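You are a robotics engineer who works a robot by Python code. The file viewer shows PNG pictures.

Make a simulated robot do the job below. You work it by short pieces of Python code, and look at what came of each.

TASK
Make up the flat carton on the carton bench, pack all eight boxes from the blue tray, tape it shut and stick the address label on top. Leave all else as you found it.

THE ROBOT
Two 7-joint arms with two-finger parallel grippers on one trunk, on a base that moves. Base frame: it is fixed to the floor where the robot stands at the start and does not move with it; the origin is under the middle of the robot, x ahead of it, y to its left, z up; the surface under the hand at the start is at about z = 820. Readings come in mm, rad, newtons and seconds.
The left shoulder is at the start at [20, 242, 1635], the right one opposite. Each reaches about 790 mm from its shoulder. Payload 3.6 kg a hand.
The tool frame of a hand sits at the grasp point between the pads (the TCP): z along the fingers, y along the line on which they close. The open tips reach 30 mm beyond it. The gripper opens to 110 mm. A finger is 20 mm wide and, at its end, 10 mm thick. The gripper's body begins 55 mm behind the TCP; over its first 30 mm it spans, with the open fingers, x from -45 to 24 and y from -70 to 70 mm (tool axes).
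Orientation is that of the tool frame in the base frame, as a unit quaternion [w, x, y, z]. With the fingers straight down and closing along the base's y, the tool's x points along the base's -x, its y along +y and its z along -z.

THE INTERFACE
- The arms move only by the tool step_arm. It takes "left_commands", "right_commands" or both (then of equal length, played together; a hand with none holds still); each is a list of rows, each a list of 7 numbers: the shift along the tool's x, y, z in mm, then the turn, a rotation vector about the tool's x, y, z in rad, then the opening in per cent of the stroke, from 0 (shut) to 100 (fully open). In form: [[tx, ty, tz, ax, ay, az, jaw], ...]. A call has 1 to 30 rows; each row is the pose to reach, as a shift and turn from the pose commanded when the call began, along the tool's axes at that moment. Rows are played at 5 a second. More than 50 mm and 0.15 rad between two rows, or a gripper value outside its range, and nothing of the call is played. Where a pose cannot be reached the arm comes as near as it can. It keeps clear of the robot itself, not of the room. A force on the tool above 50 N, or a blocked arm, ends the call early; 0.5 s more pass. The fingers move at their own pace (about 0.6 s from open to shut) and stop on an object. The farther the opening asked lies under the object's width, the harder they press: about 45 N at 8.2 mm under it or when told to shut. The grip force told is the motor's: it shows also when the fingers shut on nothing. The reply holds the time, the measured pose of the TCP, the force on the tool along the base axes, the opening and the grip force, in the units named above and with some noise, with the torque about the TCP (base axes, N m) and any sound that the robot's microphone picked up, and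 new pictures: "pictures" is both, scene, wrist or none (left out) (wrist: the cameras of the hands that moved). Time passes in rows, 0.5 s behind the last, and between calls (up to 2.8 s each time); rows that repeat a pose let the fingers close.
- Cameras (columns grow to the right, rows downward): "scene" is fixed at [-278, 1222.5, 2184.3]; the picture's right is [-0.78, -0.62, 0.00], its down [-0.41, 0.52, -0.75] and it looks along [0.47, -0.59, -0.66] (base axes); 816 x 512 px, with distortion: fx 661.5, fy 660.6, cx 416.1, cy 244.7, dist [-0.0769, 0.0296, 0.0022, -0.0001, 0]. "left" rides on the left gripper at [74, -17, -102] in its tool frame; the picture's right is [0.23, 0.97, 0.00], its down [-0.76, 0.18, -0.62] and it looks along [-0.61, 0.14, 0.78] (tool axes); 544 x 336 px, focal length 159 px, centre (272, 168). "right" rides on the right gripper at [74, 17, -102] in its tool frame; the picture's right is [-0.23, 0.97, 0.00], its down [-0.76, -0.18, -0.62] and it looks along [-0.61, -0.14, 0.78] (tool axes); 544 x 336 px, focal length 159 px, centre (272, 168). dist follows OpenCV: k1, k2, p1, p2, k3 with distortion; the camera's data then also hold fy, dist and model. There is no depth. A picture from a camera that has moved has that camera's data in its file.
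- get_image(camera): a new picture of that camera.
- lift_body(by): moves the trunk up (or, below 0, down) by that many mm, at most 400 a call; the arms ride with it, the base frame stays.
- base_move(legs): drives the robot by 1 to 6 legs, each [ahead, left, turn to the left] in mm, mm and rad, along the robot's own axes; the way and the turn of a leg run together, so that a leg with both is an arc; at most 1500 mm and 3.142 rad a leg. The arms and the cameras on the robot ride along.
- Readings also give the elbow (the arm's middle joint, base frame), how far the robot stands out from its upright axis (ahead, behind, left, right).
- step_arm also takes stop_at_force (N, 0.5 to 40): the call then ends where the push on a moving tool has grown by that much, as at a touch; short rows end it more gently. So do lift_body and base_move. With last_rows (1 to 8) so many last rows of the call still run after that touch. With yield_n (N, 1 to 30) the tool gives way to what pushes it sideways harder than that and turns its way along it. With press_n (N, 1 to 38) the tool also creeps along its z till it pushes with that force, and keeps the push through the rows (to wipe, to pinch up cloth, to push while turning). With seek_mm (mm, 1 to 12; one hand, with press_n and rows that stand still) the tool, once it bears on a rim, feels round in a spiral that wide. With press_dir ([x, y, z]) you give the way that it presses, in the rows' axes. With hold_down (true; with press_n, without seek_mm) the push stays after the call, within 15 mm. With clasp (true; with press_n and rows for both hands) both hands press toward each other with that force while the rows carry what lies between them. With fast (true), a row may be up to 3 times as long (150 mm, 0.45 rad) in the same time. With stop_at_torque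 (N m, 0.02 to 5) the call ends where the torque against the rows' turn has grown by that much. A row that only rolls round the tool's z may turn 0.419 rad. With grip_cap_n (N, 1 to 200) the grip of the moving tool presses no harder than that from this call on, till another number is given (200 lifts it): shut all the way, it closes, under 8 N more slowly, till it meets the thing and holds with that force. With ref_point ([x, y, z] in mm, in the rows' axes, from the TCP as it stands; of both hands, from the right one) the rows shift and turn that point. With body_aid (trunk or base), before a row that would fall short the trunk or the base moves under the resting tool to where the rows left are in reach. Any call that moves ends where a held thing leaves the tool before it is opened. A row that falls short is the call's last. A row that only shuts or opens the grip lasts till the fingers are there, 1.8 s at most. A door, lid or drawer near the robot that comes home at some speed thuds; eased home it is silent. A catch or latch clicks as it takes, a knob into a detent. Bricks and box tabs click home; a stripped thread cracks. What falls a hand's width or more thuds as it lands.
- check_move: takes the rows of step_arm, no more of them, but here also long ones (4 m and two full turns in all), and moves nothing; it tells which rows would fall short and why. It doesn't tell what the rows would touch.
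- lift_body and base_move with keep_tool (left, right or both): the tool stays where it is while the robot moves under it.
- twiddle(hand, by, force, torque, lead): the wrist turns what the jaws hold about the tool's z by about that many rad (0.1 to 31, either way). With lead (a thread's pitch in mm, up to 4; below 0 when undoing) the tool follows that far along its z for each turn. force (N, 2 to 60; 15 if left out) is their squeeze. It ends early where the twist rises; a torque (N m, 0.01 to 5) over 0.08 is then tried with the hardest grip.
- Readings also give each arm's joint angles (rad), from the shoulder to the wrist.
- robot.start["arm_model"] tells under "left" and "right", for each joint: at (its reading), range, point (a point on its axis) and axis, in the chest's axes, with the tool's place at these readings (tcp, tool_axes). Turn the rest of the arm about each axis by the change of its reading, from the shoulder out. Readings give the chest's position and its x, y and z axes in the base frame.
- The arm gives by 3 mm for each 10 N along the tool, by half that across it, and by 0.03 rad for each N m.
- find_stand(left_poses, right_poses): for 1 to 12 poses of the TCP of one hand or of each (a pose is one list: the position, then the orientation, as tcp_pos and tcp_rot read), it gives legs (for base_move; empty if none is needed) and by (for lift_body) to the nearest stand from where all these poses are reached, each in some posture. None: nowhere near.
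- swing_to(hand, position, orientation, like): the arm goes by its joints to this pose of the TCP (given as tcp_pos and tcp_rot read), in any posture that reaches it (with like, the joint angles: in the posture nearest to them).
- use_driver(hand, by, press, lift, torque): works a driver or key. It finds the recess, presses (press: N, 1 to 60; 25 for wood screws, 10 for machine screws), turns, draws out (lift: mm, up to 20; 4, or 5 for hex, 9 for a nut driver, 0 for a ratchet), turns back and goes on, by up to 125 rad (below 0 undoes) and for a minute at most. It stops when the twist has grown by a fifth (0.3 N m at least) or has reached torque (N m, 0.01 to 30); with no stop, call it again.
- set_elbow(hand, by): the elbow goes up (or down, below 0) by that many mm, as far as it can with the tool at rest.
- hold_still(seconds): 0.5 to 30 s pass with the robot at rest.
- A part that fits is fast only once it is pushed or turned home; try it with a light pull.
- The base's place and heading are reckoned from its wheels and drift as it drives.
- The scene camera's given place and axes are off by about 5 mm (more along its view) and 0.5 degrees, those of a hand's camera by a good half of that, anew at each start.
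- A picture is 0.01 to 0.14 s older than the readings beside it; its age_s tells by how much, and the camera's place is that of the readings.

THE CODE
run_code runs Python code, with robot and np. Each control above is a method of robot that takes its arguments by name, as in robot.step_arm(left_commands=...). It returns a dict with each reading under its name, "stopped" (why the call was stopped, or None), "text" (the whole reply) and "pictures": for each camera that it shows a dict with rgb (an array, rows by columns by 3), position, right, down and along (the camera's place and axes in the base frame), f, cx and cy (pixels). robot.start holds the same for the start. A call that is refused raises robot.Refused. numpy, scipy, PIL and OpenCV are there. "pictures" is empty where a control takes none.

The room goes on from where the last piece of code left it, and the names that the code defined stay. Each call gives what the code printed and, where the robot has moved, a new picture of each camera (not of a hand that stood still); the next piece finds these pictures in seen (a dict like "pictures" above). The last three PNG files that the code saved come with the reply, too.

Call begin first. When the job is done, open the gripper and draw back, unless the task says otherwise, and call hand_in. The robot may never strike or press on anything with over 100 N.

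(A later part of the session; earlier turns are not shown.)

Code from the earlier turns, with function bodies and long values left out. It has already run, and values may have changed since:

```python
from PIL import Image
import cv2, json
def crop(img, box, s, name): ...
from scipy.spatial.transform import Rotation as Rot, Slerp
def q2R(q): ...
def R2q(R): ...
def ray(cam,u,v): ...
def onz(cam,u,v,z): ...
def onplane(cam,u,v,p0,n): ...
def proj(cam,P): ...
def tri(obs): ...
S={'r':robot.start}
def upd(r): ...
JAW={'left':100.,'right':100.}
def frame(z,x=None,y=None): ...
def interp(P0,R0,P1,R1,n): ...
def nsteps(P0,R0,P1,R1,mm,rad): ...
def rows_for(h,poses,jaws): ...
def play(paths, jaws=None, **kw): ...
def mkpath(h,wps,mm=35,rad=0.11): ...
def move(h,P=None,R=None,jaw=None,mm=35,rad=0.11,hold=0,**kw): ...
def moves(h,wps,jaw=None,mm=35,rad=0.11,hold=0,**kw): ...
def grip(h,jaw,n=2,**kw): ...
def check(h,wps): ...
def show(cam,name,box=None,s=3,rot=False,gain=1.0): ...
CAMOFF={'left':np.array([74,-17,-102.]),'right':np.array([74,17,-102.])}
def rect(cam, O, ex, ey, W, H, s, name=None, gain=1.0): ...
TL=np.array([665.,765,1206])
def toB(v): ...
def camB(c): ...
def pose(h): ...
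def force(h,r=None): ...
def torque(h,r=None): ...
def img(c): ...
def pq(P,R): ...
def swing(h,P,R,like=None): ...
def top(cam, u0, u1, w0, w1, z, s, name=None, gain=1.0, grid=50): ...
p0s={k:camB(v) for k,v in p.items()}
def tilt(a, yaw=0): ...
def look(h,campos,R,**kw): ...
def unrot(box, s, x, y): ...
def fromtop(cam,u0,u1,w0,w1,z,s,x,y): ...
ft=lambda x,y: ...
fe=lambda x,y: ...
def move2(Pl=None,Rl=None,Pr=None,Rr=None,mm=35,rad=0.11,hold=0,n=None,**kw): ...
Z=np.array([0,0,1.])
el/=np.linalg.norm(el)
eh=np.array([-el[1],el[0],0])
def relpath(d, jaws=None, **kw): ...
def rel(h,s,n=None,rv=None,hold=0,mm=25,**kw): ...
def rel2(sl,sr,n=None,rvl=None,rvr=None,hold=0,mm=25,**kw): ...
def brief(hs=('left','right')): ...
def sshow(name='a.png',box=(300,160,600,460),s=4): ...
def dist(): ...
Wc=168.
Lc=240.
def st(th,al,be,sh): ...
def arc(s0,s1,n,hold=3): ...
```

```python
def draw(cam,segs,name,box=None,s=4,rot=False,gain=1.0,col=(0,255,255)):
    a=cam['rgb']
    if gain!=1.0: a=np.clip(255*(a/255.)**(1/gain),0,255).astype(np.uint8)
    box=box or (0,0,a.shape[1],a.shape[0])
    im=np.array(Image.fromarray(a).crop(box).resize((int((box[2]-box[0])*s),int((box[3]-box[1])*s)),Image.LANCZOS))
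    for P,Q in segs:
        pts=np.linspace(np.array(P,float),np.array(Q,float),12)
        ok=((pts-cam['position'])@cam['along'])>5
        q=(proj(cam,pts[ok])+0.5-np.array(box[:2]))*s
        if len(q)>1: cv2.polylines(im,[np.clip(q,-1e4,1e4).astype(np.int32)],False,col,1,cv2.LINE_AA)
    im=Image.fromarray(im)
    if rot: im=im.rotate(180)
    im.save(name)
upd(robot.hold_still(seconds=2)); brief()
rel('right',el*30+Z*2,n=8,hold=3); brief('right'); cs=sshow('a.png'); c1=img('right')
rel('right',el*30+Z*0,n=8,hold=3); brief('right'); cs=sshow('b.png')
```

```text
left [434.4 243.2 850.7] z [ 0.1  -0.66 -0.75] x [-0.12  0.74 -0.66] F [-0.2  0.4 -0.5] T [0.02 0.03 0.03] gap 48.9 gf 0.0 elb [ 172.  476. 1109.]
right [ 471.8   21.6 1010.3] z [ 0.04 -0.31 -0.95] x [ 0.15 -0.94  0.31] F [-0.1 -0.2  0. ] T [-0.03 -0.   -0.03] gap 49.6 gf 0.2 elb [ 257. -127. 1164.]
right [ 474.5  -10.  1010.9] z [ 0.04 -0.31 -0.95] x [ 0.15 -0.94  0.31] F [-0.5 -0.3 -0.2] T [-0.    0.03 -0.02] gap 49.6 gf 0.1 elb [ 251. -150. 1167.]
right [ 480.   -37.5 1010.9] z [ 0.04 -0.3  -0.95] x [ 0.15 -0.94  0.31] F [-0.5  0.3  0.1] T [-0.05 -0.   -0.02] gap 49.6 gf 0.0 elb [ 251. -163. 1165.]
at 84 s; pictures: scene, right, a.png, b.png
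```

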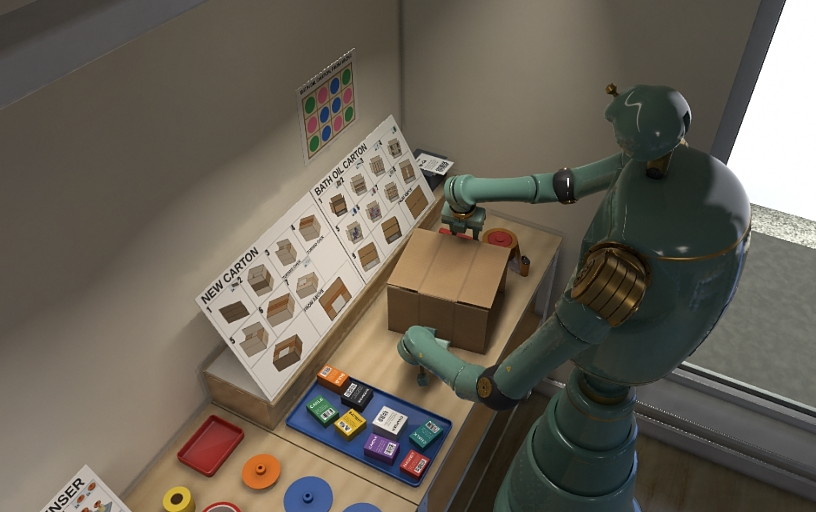

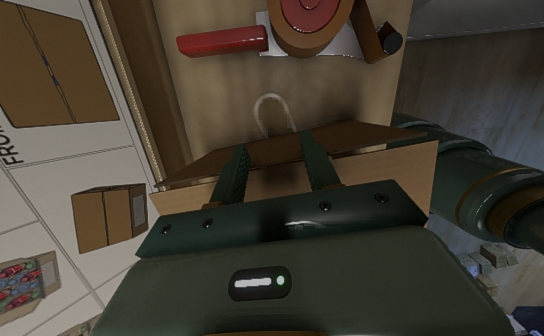

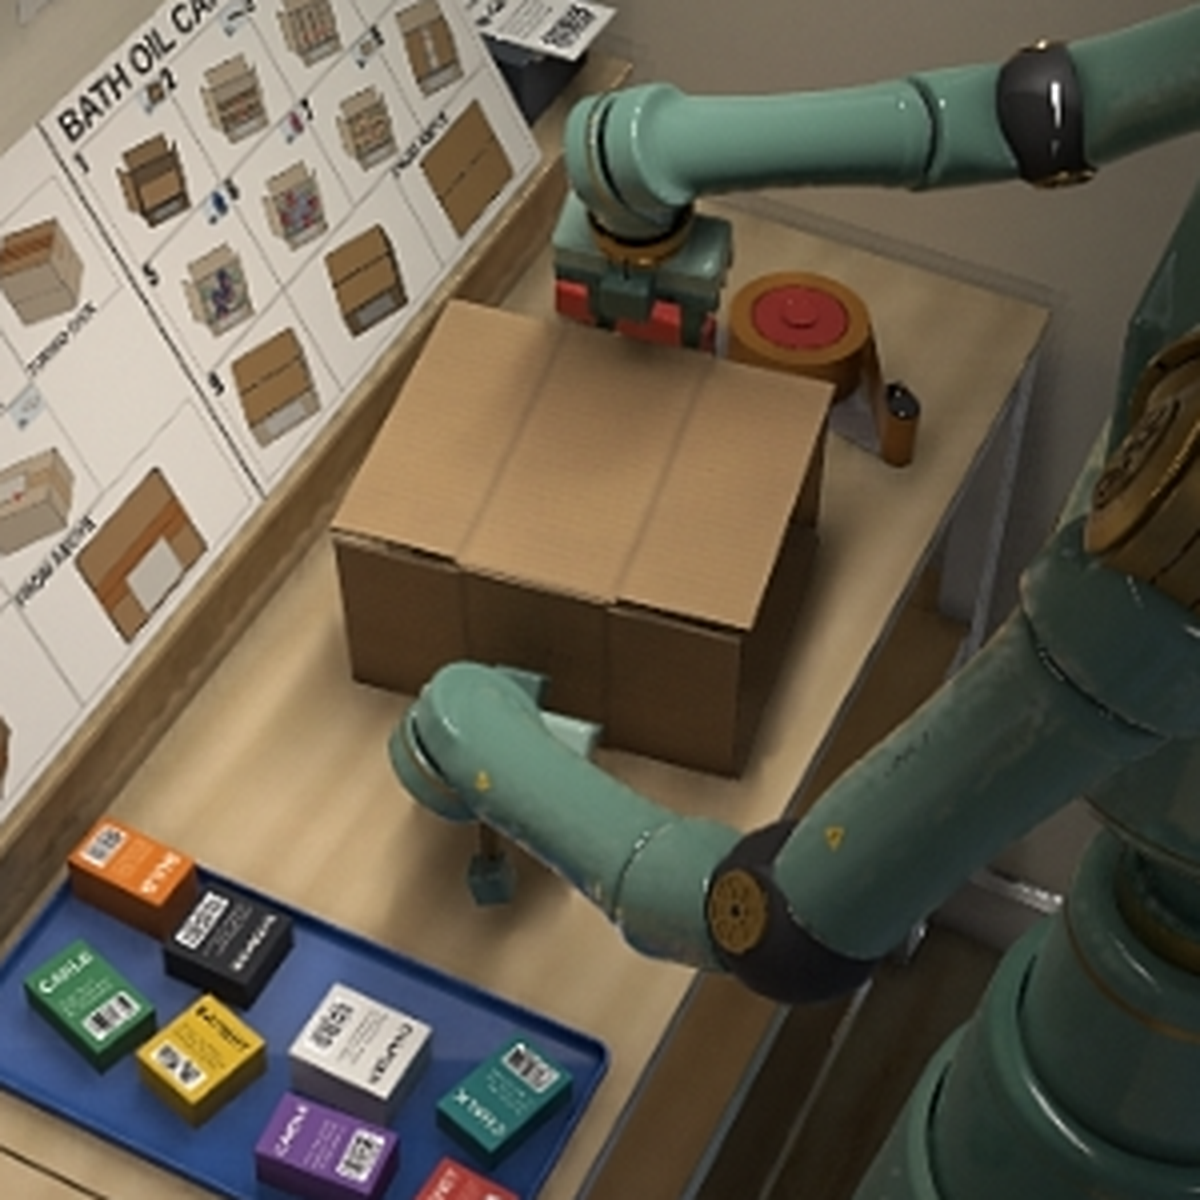

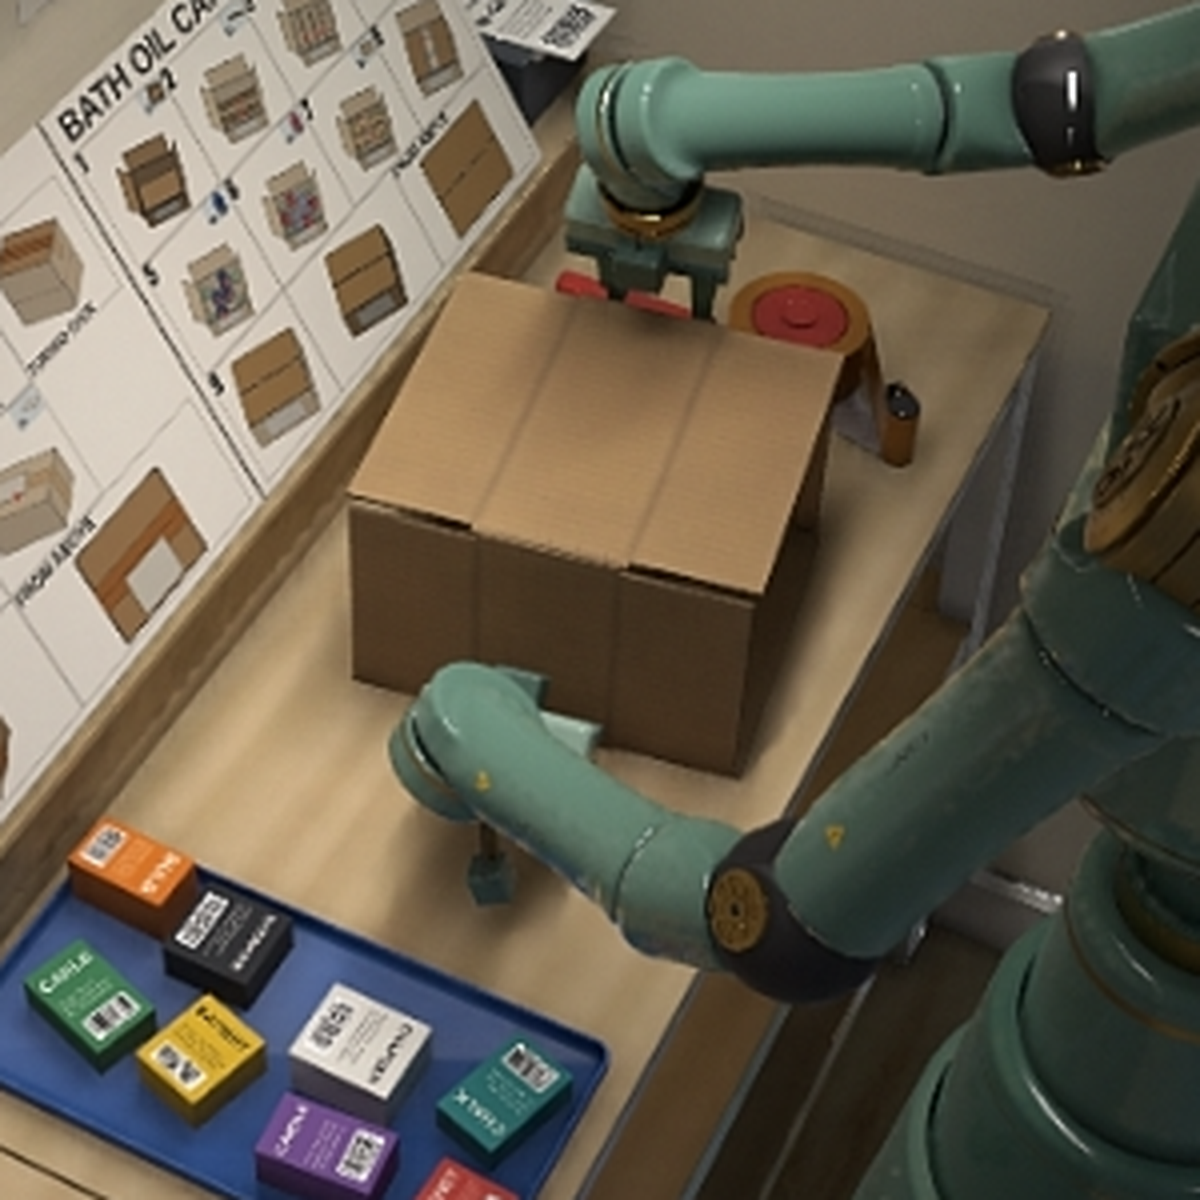

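```python
rel('right',el*28-Z*5,n=8,hold=3); brief('right'); c1=img('right'); show(c1,'a.png',(100,40,460,240),3,rot=True)
rel('right',el*25-Z*10,n=8,hold=3); brief('right'); c1=img('right'); show(c1,'b.png',(100,40,460,240),3,rot=True); cs=sshow('c.png')
```

```text
right [ 481.8  -65.5 1007. ] z [ 0.04 -0.3  -0.95] x [ 0.15 -0.94  0.31] F [ 0.9 -0.3 -0.6] T [-0.01  0.01  0.03] gap 49.6 gf 0.1 elb [ 243. -183. 1164.]
right [488.1 -91.4 996.3] z [ 0.04 -0.3  -0.95] x [ 0.15 -0.94  0.31] F [-0.3 -0.7  0.6] T [0. 0. 0.] gap 49.6 gf 0.0 elb [ 239. -196. 1164.]
at 89 s; pictures: scene, right, a.png, b.png, c.png
```

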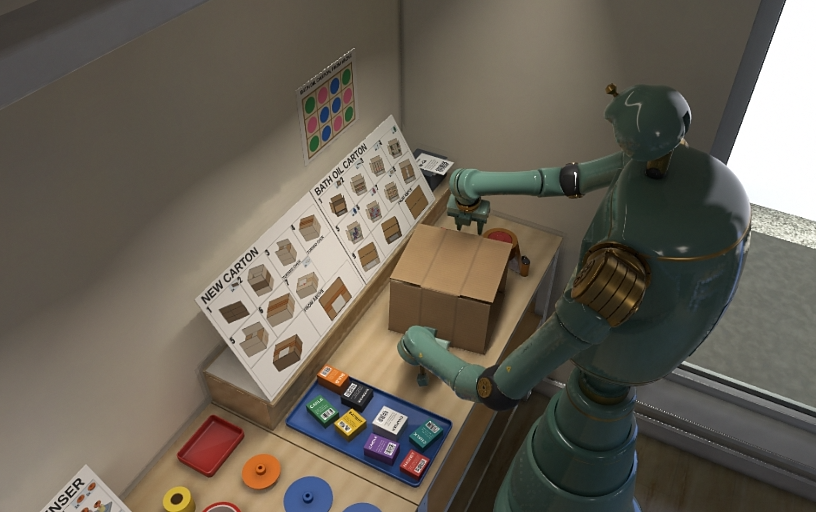

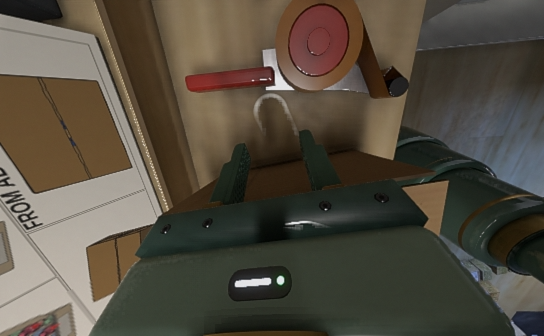

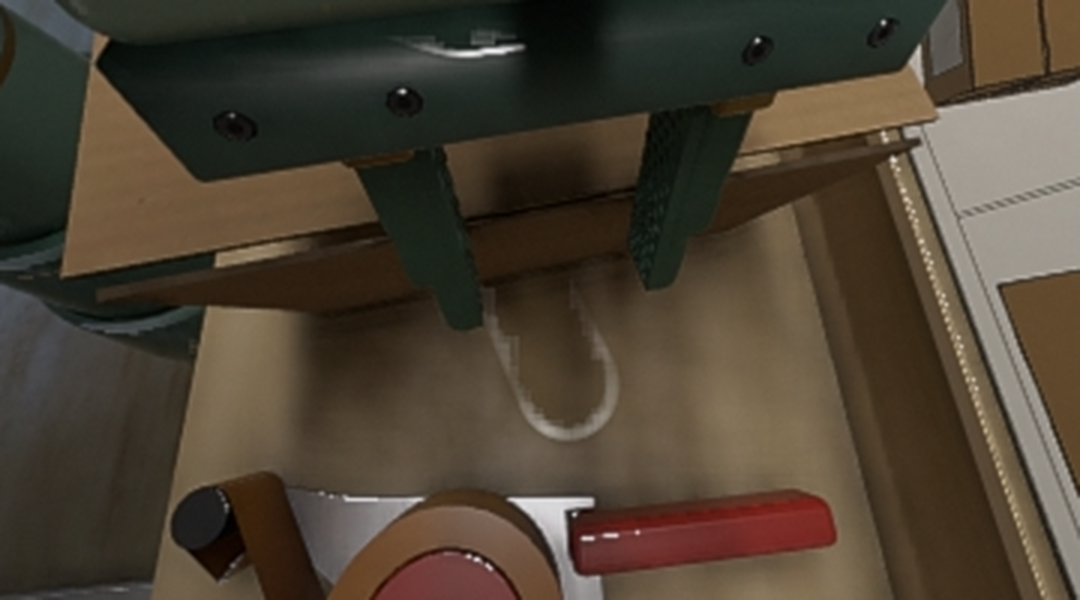

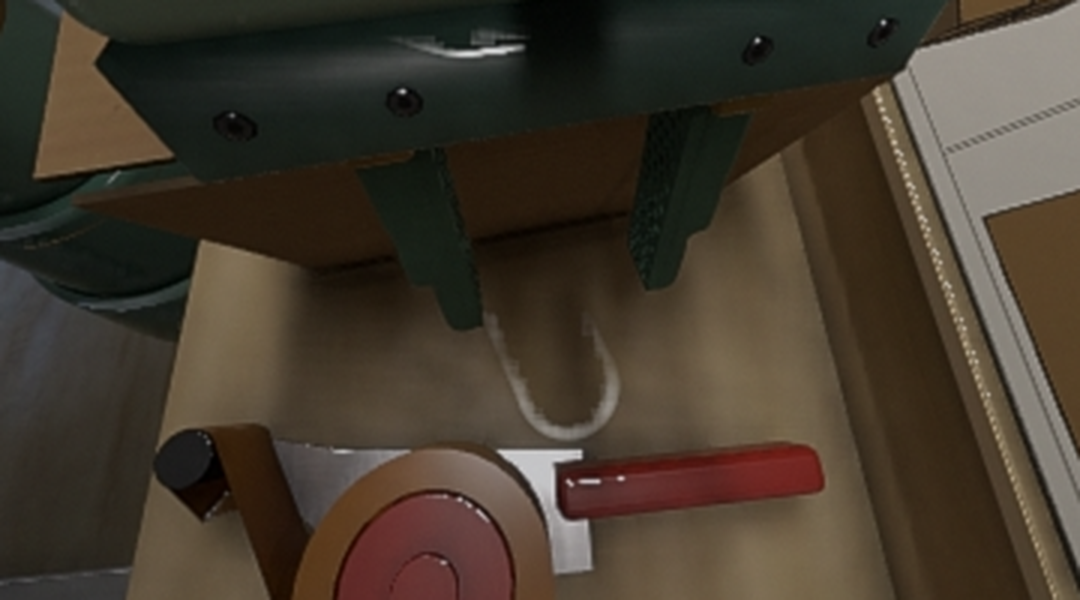

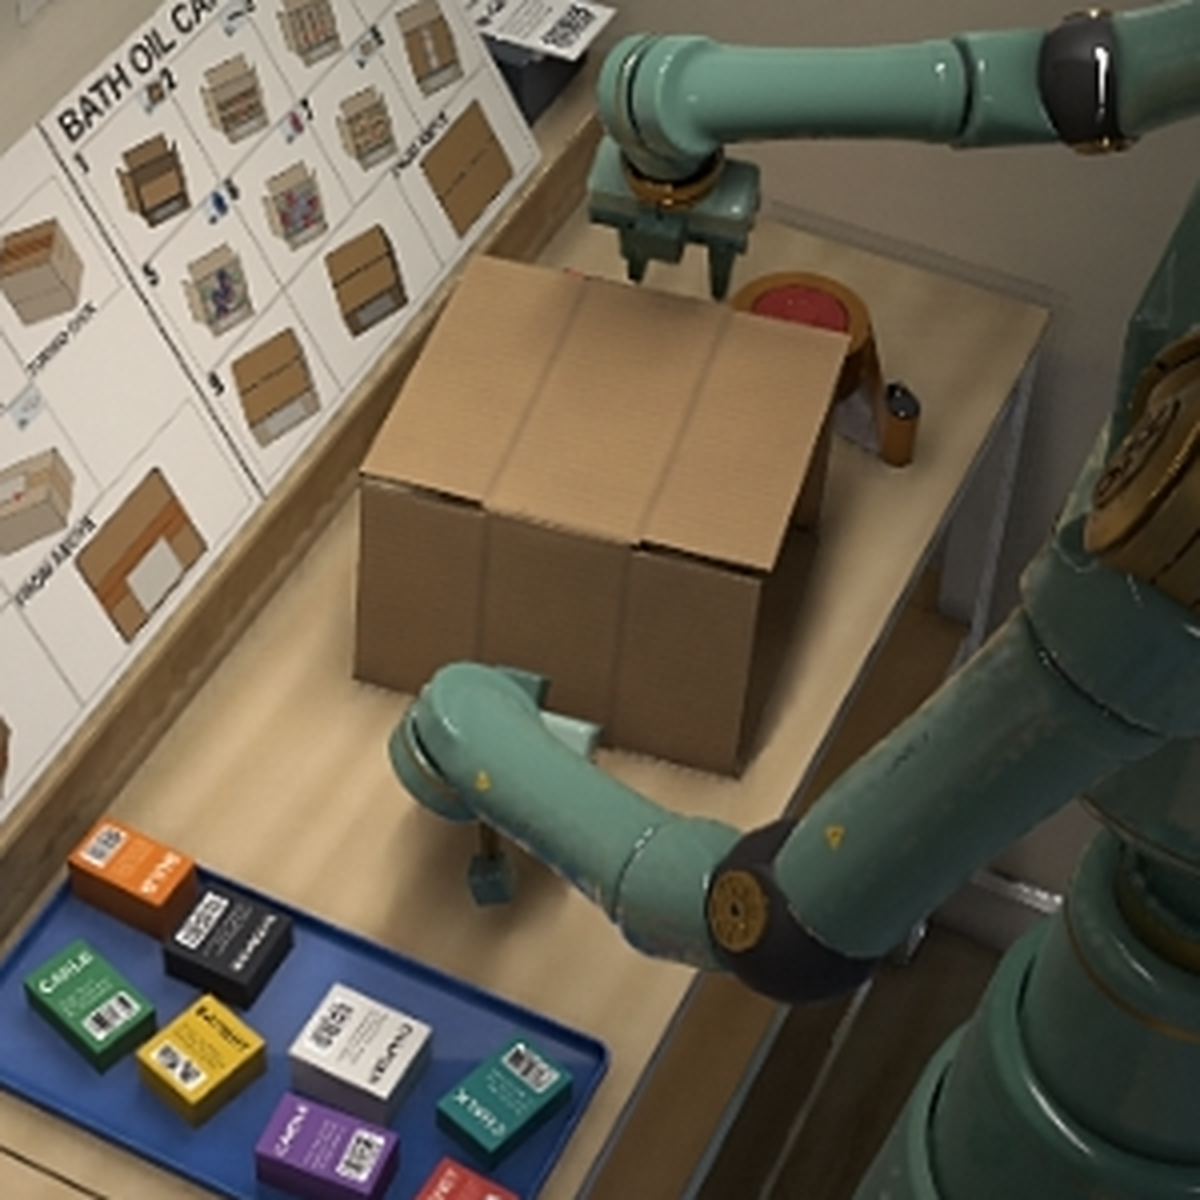

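```python
from scipy.optimize import least_squares
def cp_(box,s,x,y): return (box[0]+x/s-0.5, box[1]+y/s-0.5)
b1=(270,200);b2=(390,120)
cal=[(cp_(b1,4,817,748),[293.7,300.7,828]),(cp_(b1,4,880,548),[318,137,832.4]),(cp_(b1,4,758,520),[399.8,149.5,831.5]),
(cp_(b1,4,612,483),[497.7,168.2,831.3]),(cp_(b1,4,500,457),[577.4,178.7,832.6]),(cp_(b1,4,955,317),[356.1,-97.4,831]),
(cp_(b2,6,460,570),toB([393.4,120.1+63,1197.9])),(cp_(b2,6,927,325),toB([358.2,-204.4+63,1154.7])),
(cp_((300,160),4,435,879),np.array([419.1,340.3,820.5])+eh*29-el*8),(cp_((300,160),4,524,905),np.array([419.1,340.3,820.5])-eh*29-el*8)]
def corr(c,x):
    d=dict(c); Rm=Rot.from_rotvec(x[3:6]).as_matrix()
    d['position']=c['position']+x[:3]
    for k in ('right','down','along'): d[k]=Rm@c[k]
    return d
def res(x):
    c=corr(p0s['scene'],x)
    return np.concatenate([(proj(c,P)[0]-np.array(uv))/0.7 for uv,P in cal]+[x[:3]/6,x[3:]/0.009])
sol=least_squares(res,np.zeros(6),x_scale=[1,1,1,.001,.001,.001]); XS=sol.x
print(XS, (res(np.zeros(6))[:-6]*0.7).reshape(-1,2).T, (res(XS)[:-6]*0.7).reshape(-1,2).T,sep='\n')
def img(c):
    d=camB(robot.get_image(camera=c)['pictures'][c])
    return corr(d,XS) if c=='scene' else d
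cs=img('scene'); bx=(300,160)
for nm,(x,y),z in [('A far',(355,678),821),('A near',(738,775),821),('D far',(360,474),988),('D near',(769,568),988),('C far',(483,256),988),('C near',(851,336),988)]:
    print(nm,onz(cs,*cp_(bx,4,x,y),z))
```

```text
[ 4.001  4.995  5.032  0.004  0.007 -0.   ]
[[-1.282 -0.245  0.434  1.461  2.011  0.198 -0.486  0.555  0.432  0.013]
 [ 3.726  4.669  4.313  5.634  4.312  3.687  2.274  1.948  4.821  4.324]]
[[-1.805 -0.808  0.004  1.173  1.82  -0.394 -0.268  0.409  0.198 -0.319]
 [-0.533  0.691  0.285  1.54   0.172 -0.028 -1.186 -1.248  0.439 -0.037]]
A far [575.225 228.579 821.   ]
A near [310.272 184.577 821.   ]
D far [582.81  200.452 988.   ]
D near [315.56  154.267 988.   ]
C far [614.062 -33.577 988.   ]
C near [350.702 -75.718 988.   ]
at 89 s; pictures: none, as the robot has not moved
```

```python
rel('right',-el*53+Z*15,n=5)
rel('right',-el*60-Z*2,n=10,hold=1); brief()
arc([103,42,18,105],[113,51,20,105],10,hold=5); brief(); print(dist()); cs=sshow('a.png')
upd(robot.hold_still(seconds=2))
rel('right',el*28+Z*9,n=6)
rel('right',el*70+Z*0,n=14,hold=3); brief('right'); cs=sshow('b.png')
```

```text
left [434.3 243.3 850.7] z [ 0.1  -0.66 -0.75] x [-0.12  0.74 -0.66] F [1.  1.4 0.4] T [ 0.01 -0.01 -0.01] gap 48.9 gf 0.0 elb [ 170.  475. 1107.]
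right [ 469.7   20.1 1007.8] z [ 0.04 -0.31 -0.95] x [ 0.15 -0.94  0.31] F [ 0.1 -0.2  0.6] T [-0.03 -0.01 -0.01] gap 49.6 gf 0.0 elb [ 257. -123. 1163.]
left [432.2 246.2 847.8] z [ 0.12 -0.77 -0.63] x [-0.1   0.62 -0.78] F [-0.4  2.7 -1.2] T [-0.17 -0.06  0.03] gap 48.9 gf 0.1 elb [ 161.  466. 1105.]
right [466.   49.  999.1] z [ 0.05 -0.34 -0.94] x [ 0.15 -0.93  0.34] F [ 0.3 -2.9  1.1] T [-0.09  0.03  0.06] gap 49.6 gf 0.0 elb [ 260. -100. 1163.]
(np.float64(218.60228706833686), array([  29.366, -169.588,  134.776]))
right [ 482.3  -46.5 1008. ] z [ 0.05 -0.34 -0.94] x [ 0.15 -0.93  0.34] F [ 0.2  0.1 -0.4] T [ 0.03  0.01 -0.02] gap 49.6 gf 0.0 elb [ 252. -166. 1167.]
at 103 s; pictures: scene, right, left, a.png, b.png
```

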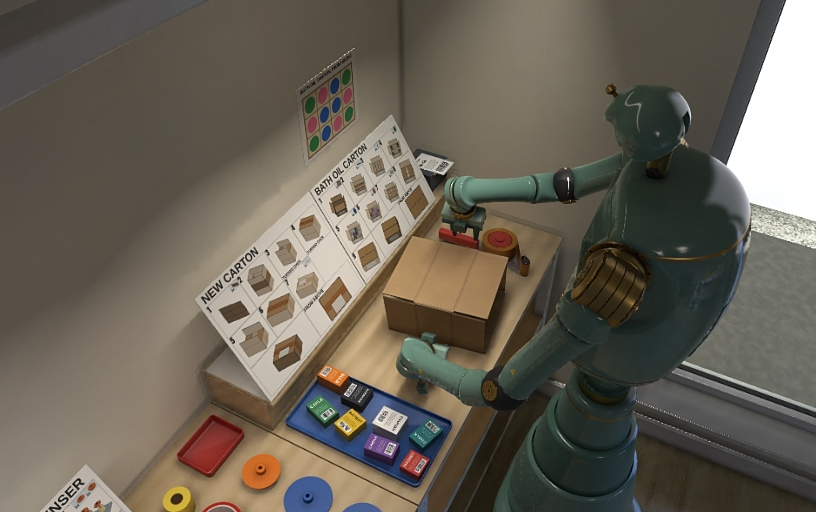

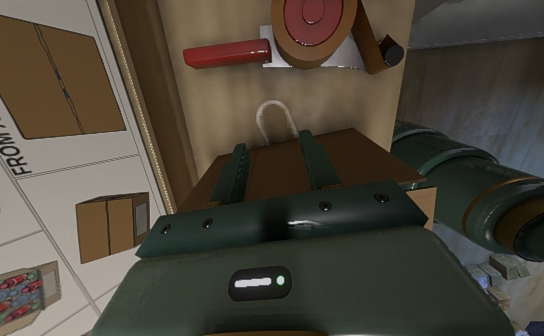

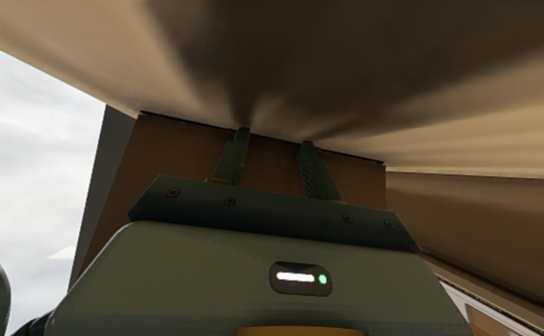

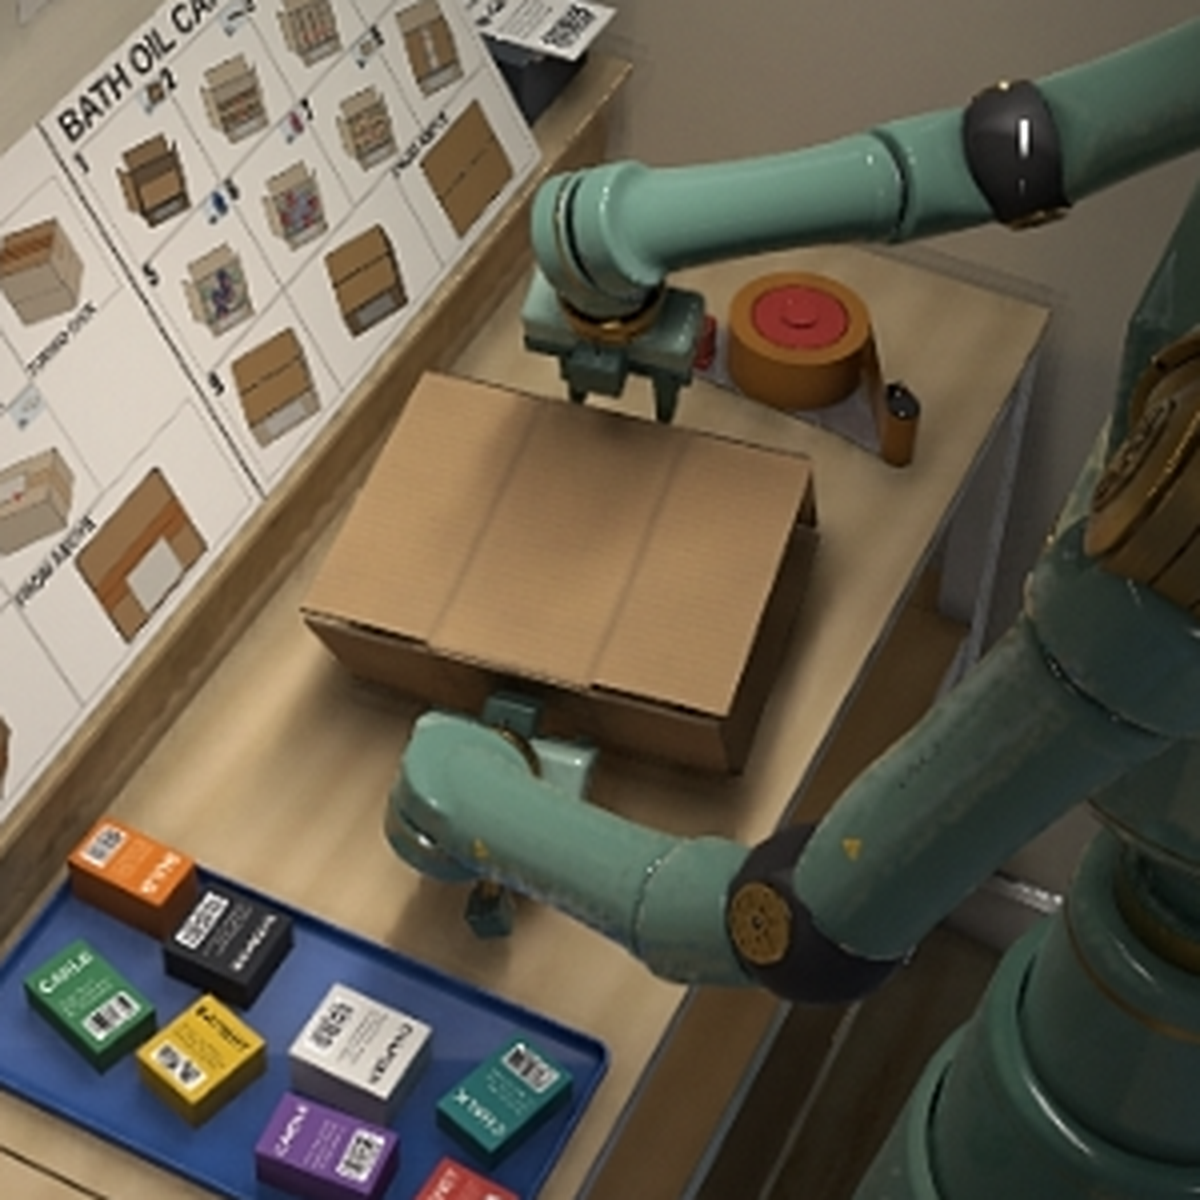

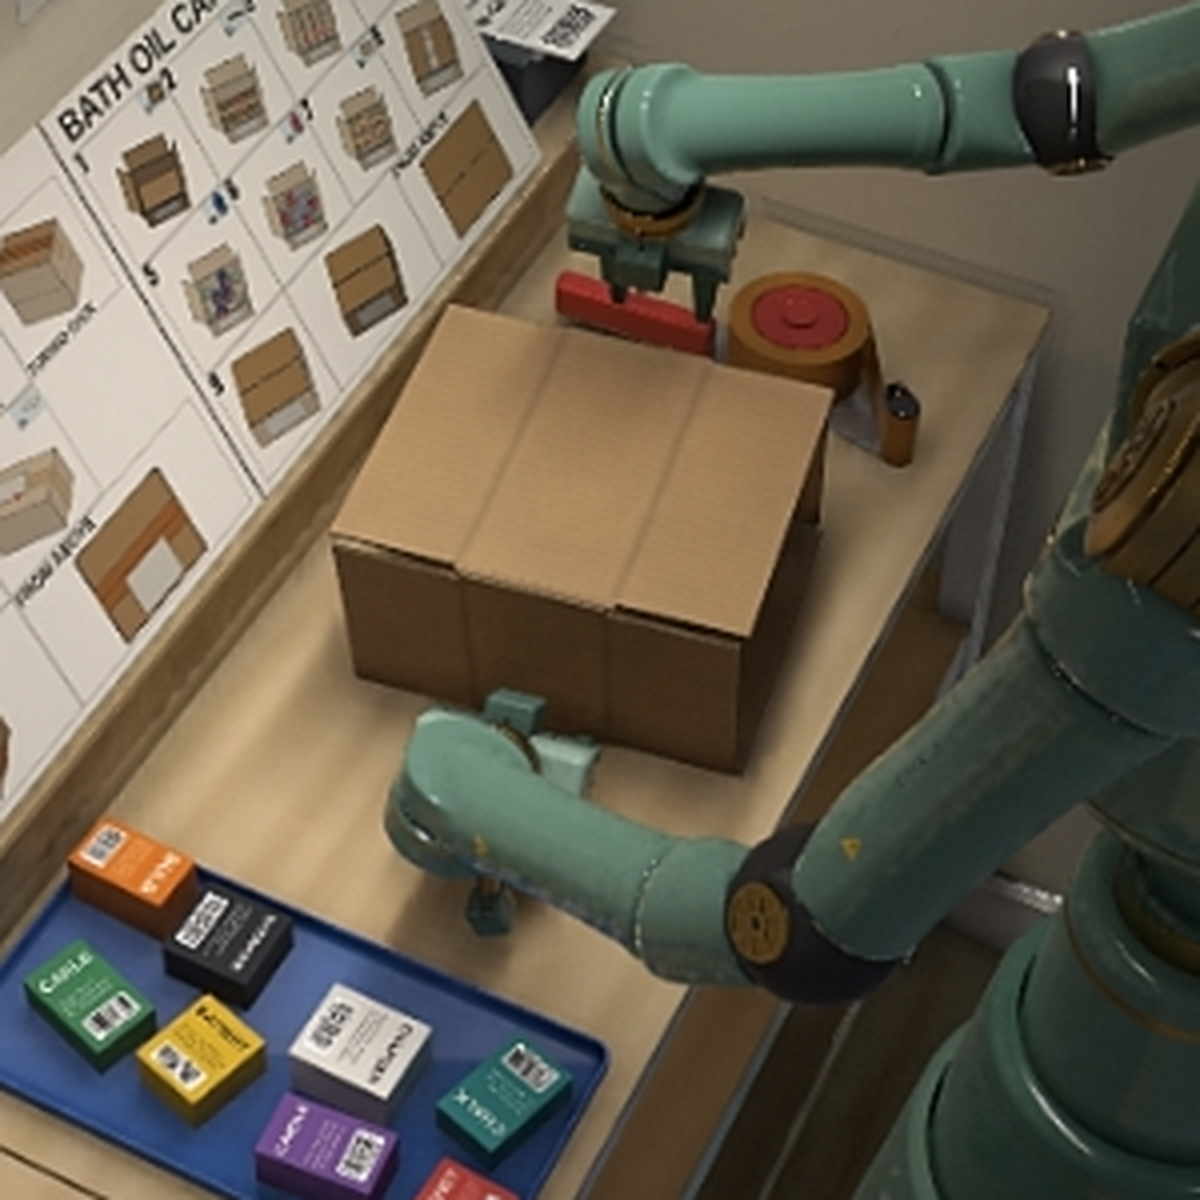

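```python
rel('left',-el*25+Z*25,n=3)
move2([400,330,1060],tilt(0.5,-0.3),[420,-110,1080],tilt(0.5,0.3)); brief()
cs=img('scene'); cl=img('left'); cr=img('right')
show(cs,'a.png',(360,210,540,370),6); show(cl,'b.png',(0,0,544,230),3,rot=True); show(cr,'c.png',(0,0,544,230),3,rot=True)
```

```text
left [ 402.4  332.1 1061.9] z [ 0.46 -0.14 -0.88] x [-0.84  0.26 -0.48] F [ 1.1 -0.3  0.6] T [-0.   -0.01  0.03] gap 48.9 gf 0.1 elb [ 129.  554. 1125.]
right [ 419.3 -111.3 1082.5] z [ 0.46  0.15 -0.88] x [-0.84 -0.26 -0.48] F [ 0.3  0.1 -0.3] T [ 0.01  0.04 -0.01] gap 49.6 gf 0.0 elb [ 103. -271. 1131.]
at 107 s; pictures: scene, right, left, a.png, b.png, c.png
```

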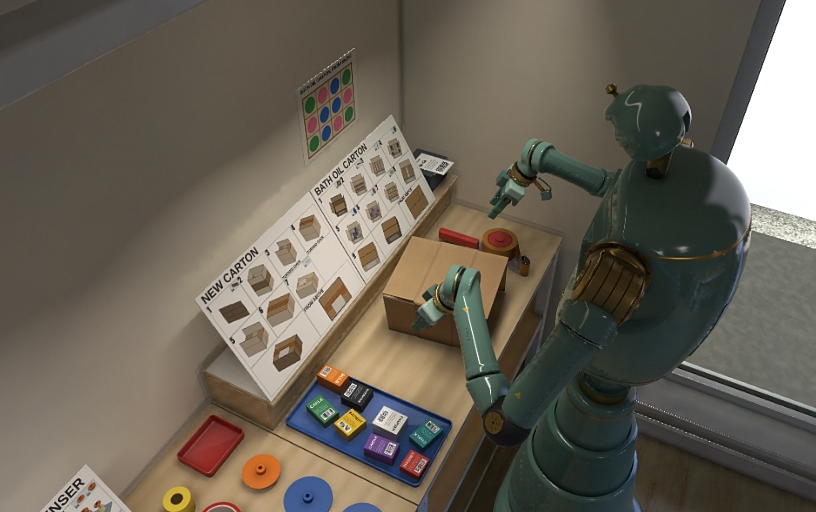

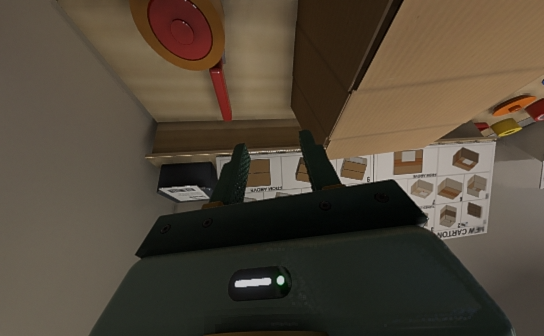

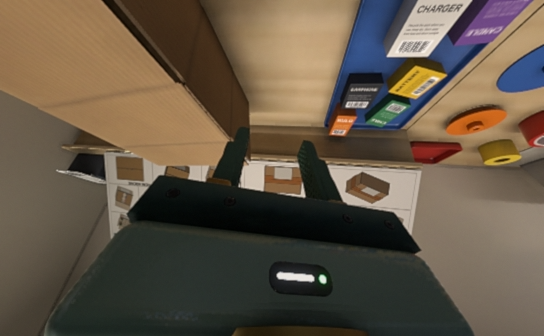

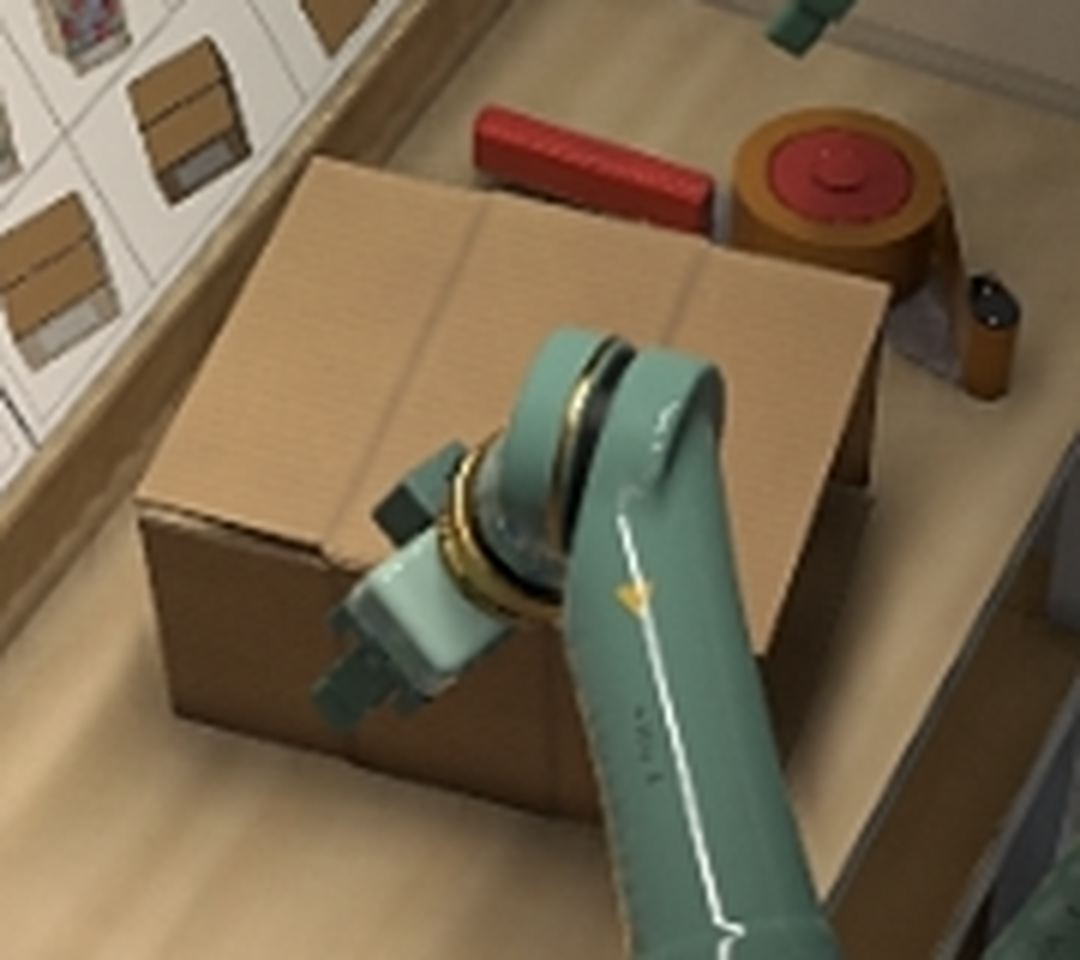

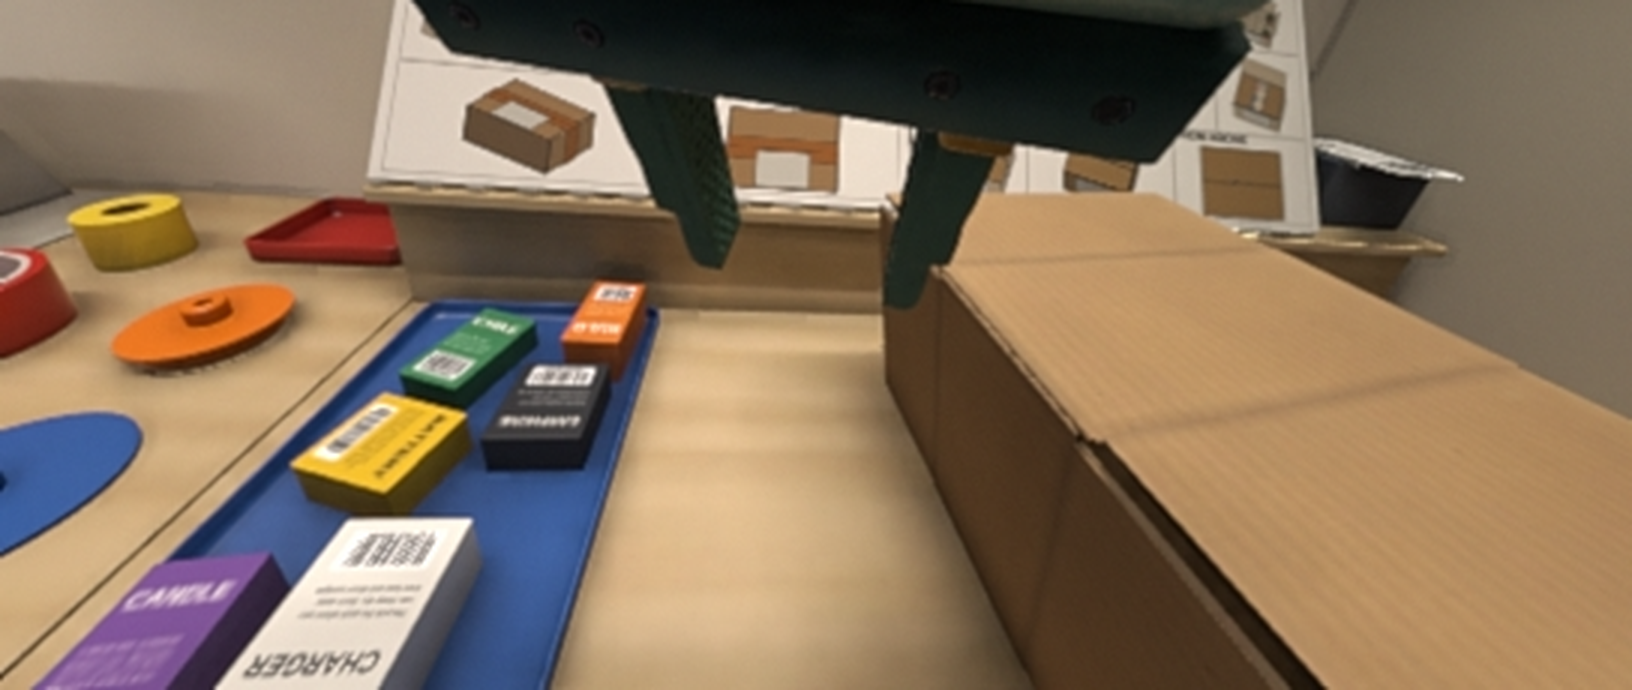

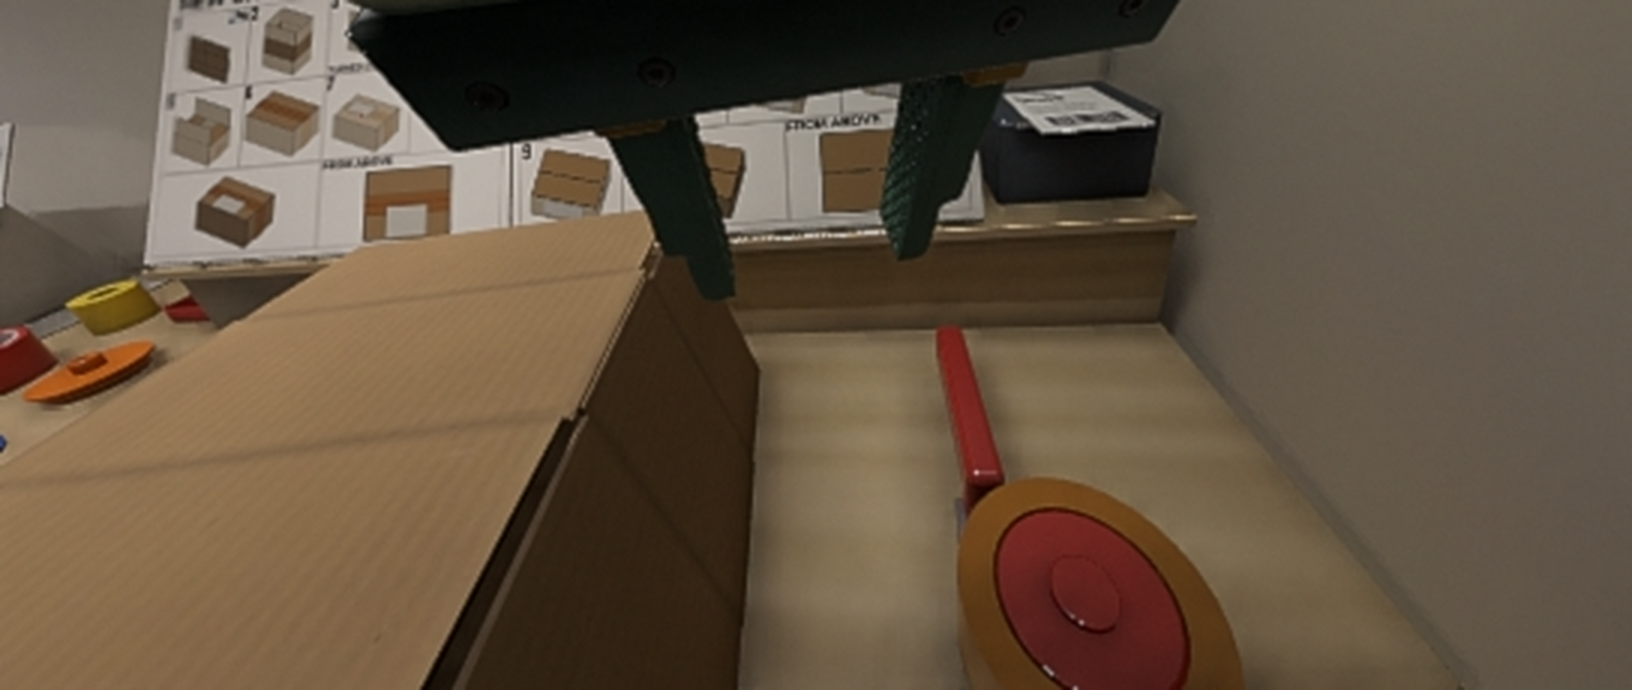

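```python
fl=lambda x,y:(cl,*unrot((0,0,544,230),3,x,y)); fr=lambda x,y:(cr,*unrot((0,0,544,230),3,x,y)); fs=lambda x,y:(cs,*cp_((360,210),6,x,y))
print('C far flap',*tri([fl(1158,194),fr(648,212),fs(316,157)]))
print('D far flap',*tri([fr(357,251),fs(137,497)]))
print('C far wall',*tri([fl(1262,245),fr(642,268),fs(492,195)]))
print('C near wall',*tri([fl(1518,366),fr(568,417),fs(708,238)]))
print('D far wall',*tri([fl(940,266),fs(328,548)]))
print('A far',*tri([fl(885,378),fs(175,712)]))
print('B far',onz(*fr(760,372),821))
print('D near wall',onz(*fl(1098,440),991))
print('C near flap',onz(*fs(890,287),991))
def stand(lp,rp):
    kw={}
    if lp: kw['left_poses']=[sum(pq(P,R),[]) for P,R in lp]
    if rp: kw['right_poses']=[sum(pq(P,R),[]) for P,R in rp]
    r=robot.find_stand(**kw); return r['text']
```

```text
C far flap [600.982  37.065 995.308] [4.1, 2.4, 4.8]
D far flap [571.827 256.654 990.746] [0.2, 0.2]
C far wall [528.934  13.695 990.163] [3.9, 3.1, 4.5]
C near wall [425.861  -4.359 990.996] [2.5, 2.4, 1.8]
D far wall [485.265 250.781 992.392] [3.3, 3.3]
A far [571.524 232.306 828.248] [1.3, 1.3]
B far [620.234 -11.976 821.   ]
D near wall [386.727 234.956 991.   ]
C near flap [339.637 -14.169 991.   ]
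at 107 s; pictures: none, as the robot has not moved
```

```python
JAW['left']=JAW['right']=100
move2([380,380,1150],tilt(0.7),[380,-60,1150],tilt(0.7))
upd(robot.lift_body(by=100))
TLb=toB(TL); exb=np.array([0,-1.,0]); eyb=np.array([-0.5,0,-0.866]); nb=np.array([-0.866,0,0.5])
def Rz(a): return Rot.from_euler('z',a).as_matrix()
views={'left':[],'right':[]}
spec=[(0.8,0,0,260,0),(0.8,0.0,0.6,230,-40),(0.8,0,-0.6,230,40),(0.7,-0.45,0,280,-60),(0.95,0.35,0.2,230,30),(1.1,-0.2,-0.3,330,0),(0.6,0.1,1.1,260,0),(0.6,-0.1,-1.1,260,0)]
for (ti,ya,ro,d,dw) in spec:
    tg={}
    for h,w0,sg in (('left',370,1),('right',60,-1)):
        R=tilt(ti,ya*sg)@Rz(ro*sg)
        tgt=np.array([725,w0+dw*sg,1088.])
        vd=R@np.array([-0.26,0.06*sg,0.96]); cp=tgt-vd*d
        P=cp-R@CAMOFF[h]; tg[h]=(P,R)
        low=min((P+R@np.array(q))[2] for q in [(0,65,30),(0,-65,30),(95,0,-102)]); dn=min((P+R@np.array(q)-TLb)@nb for q in [(0,65,30),(0,-65,30)])
        assert low>1030 and dn>30,(h,low,dn)
    move2(*tg['left'],*tg['right'],hold=2)
    for h in views: views[h].append((img(h),pose(h)))
    print(toB(S['r']['right_elbow']).round(0),end=' ')
ims=[np.hstack([rect(views[h][i][0],TLb,exb,eyb,730,300,0.9) for h in views]) for i in range(4)]
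Image.fromarray(np.vstack(ims)).save('a.png')
```

```text
[ 259. -112. 1272.] [ 293.  -81. 1317.] [ 253. -117. 1264.] [ 279. -139. 1306.] [ 266.  -66. 1280.] [ 172. -209. 1228.] [ 318. -102. 1368.] [ 290. -116. 1315.]
at 132 s; pictures: scene, right, left, a.png
```

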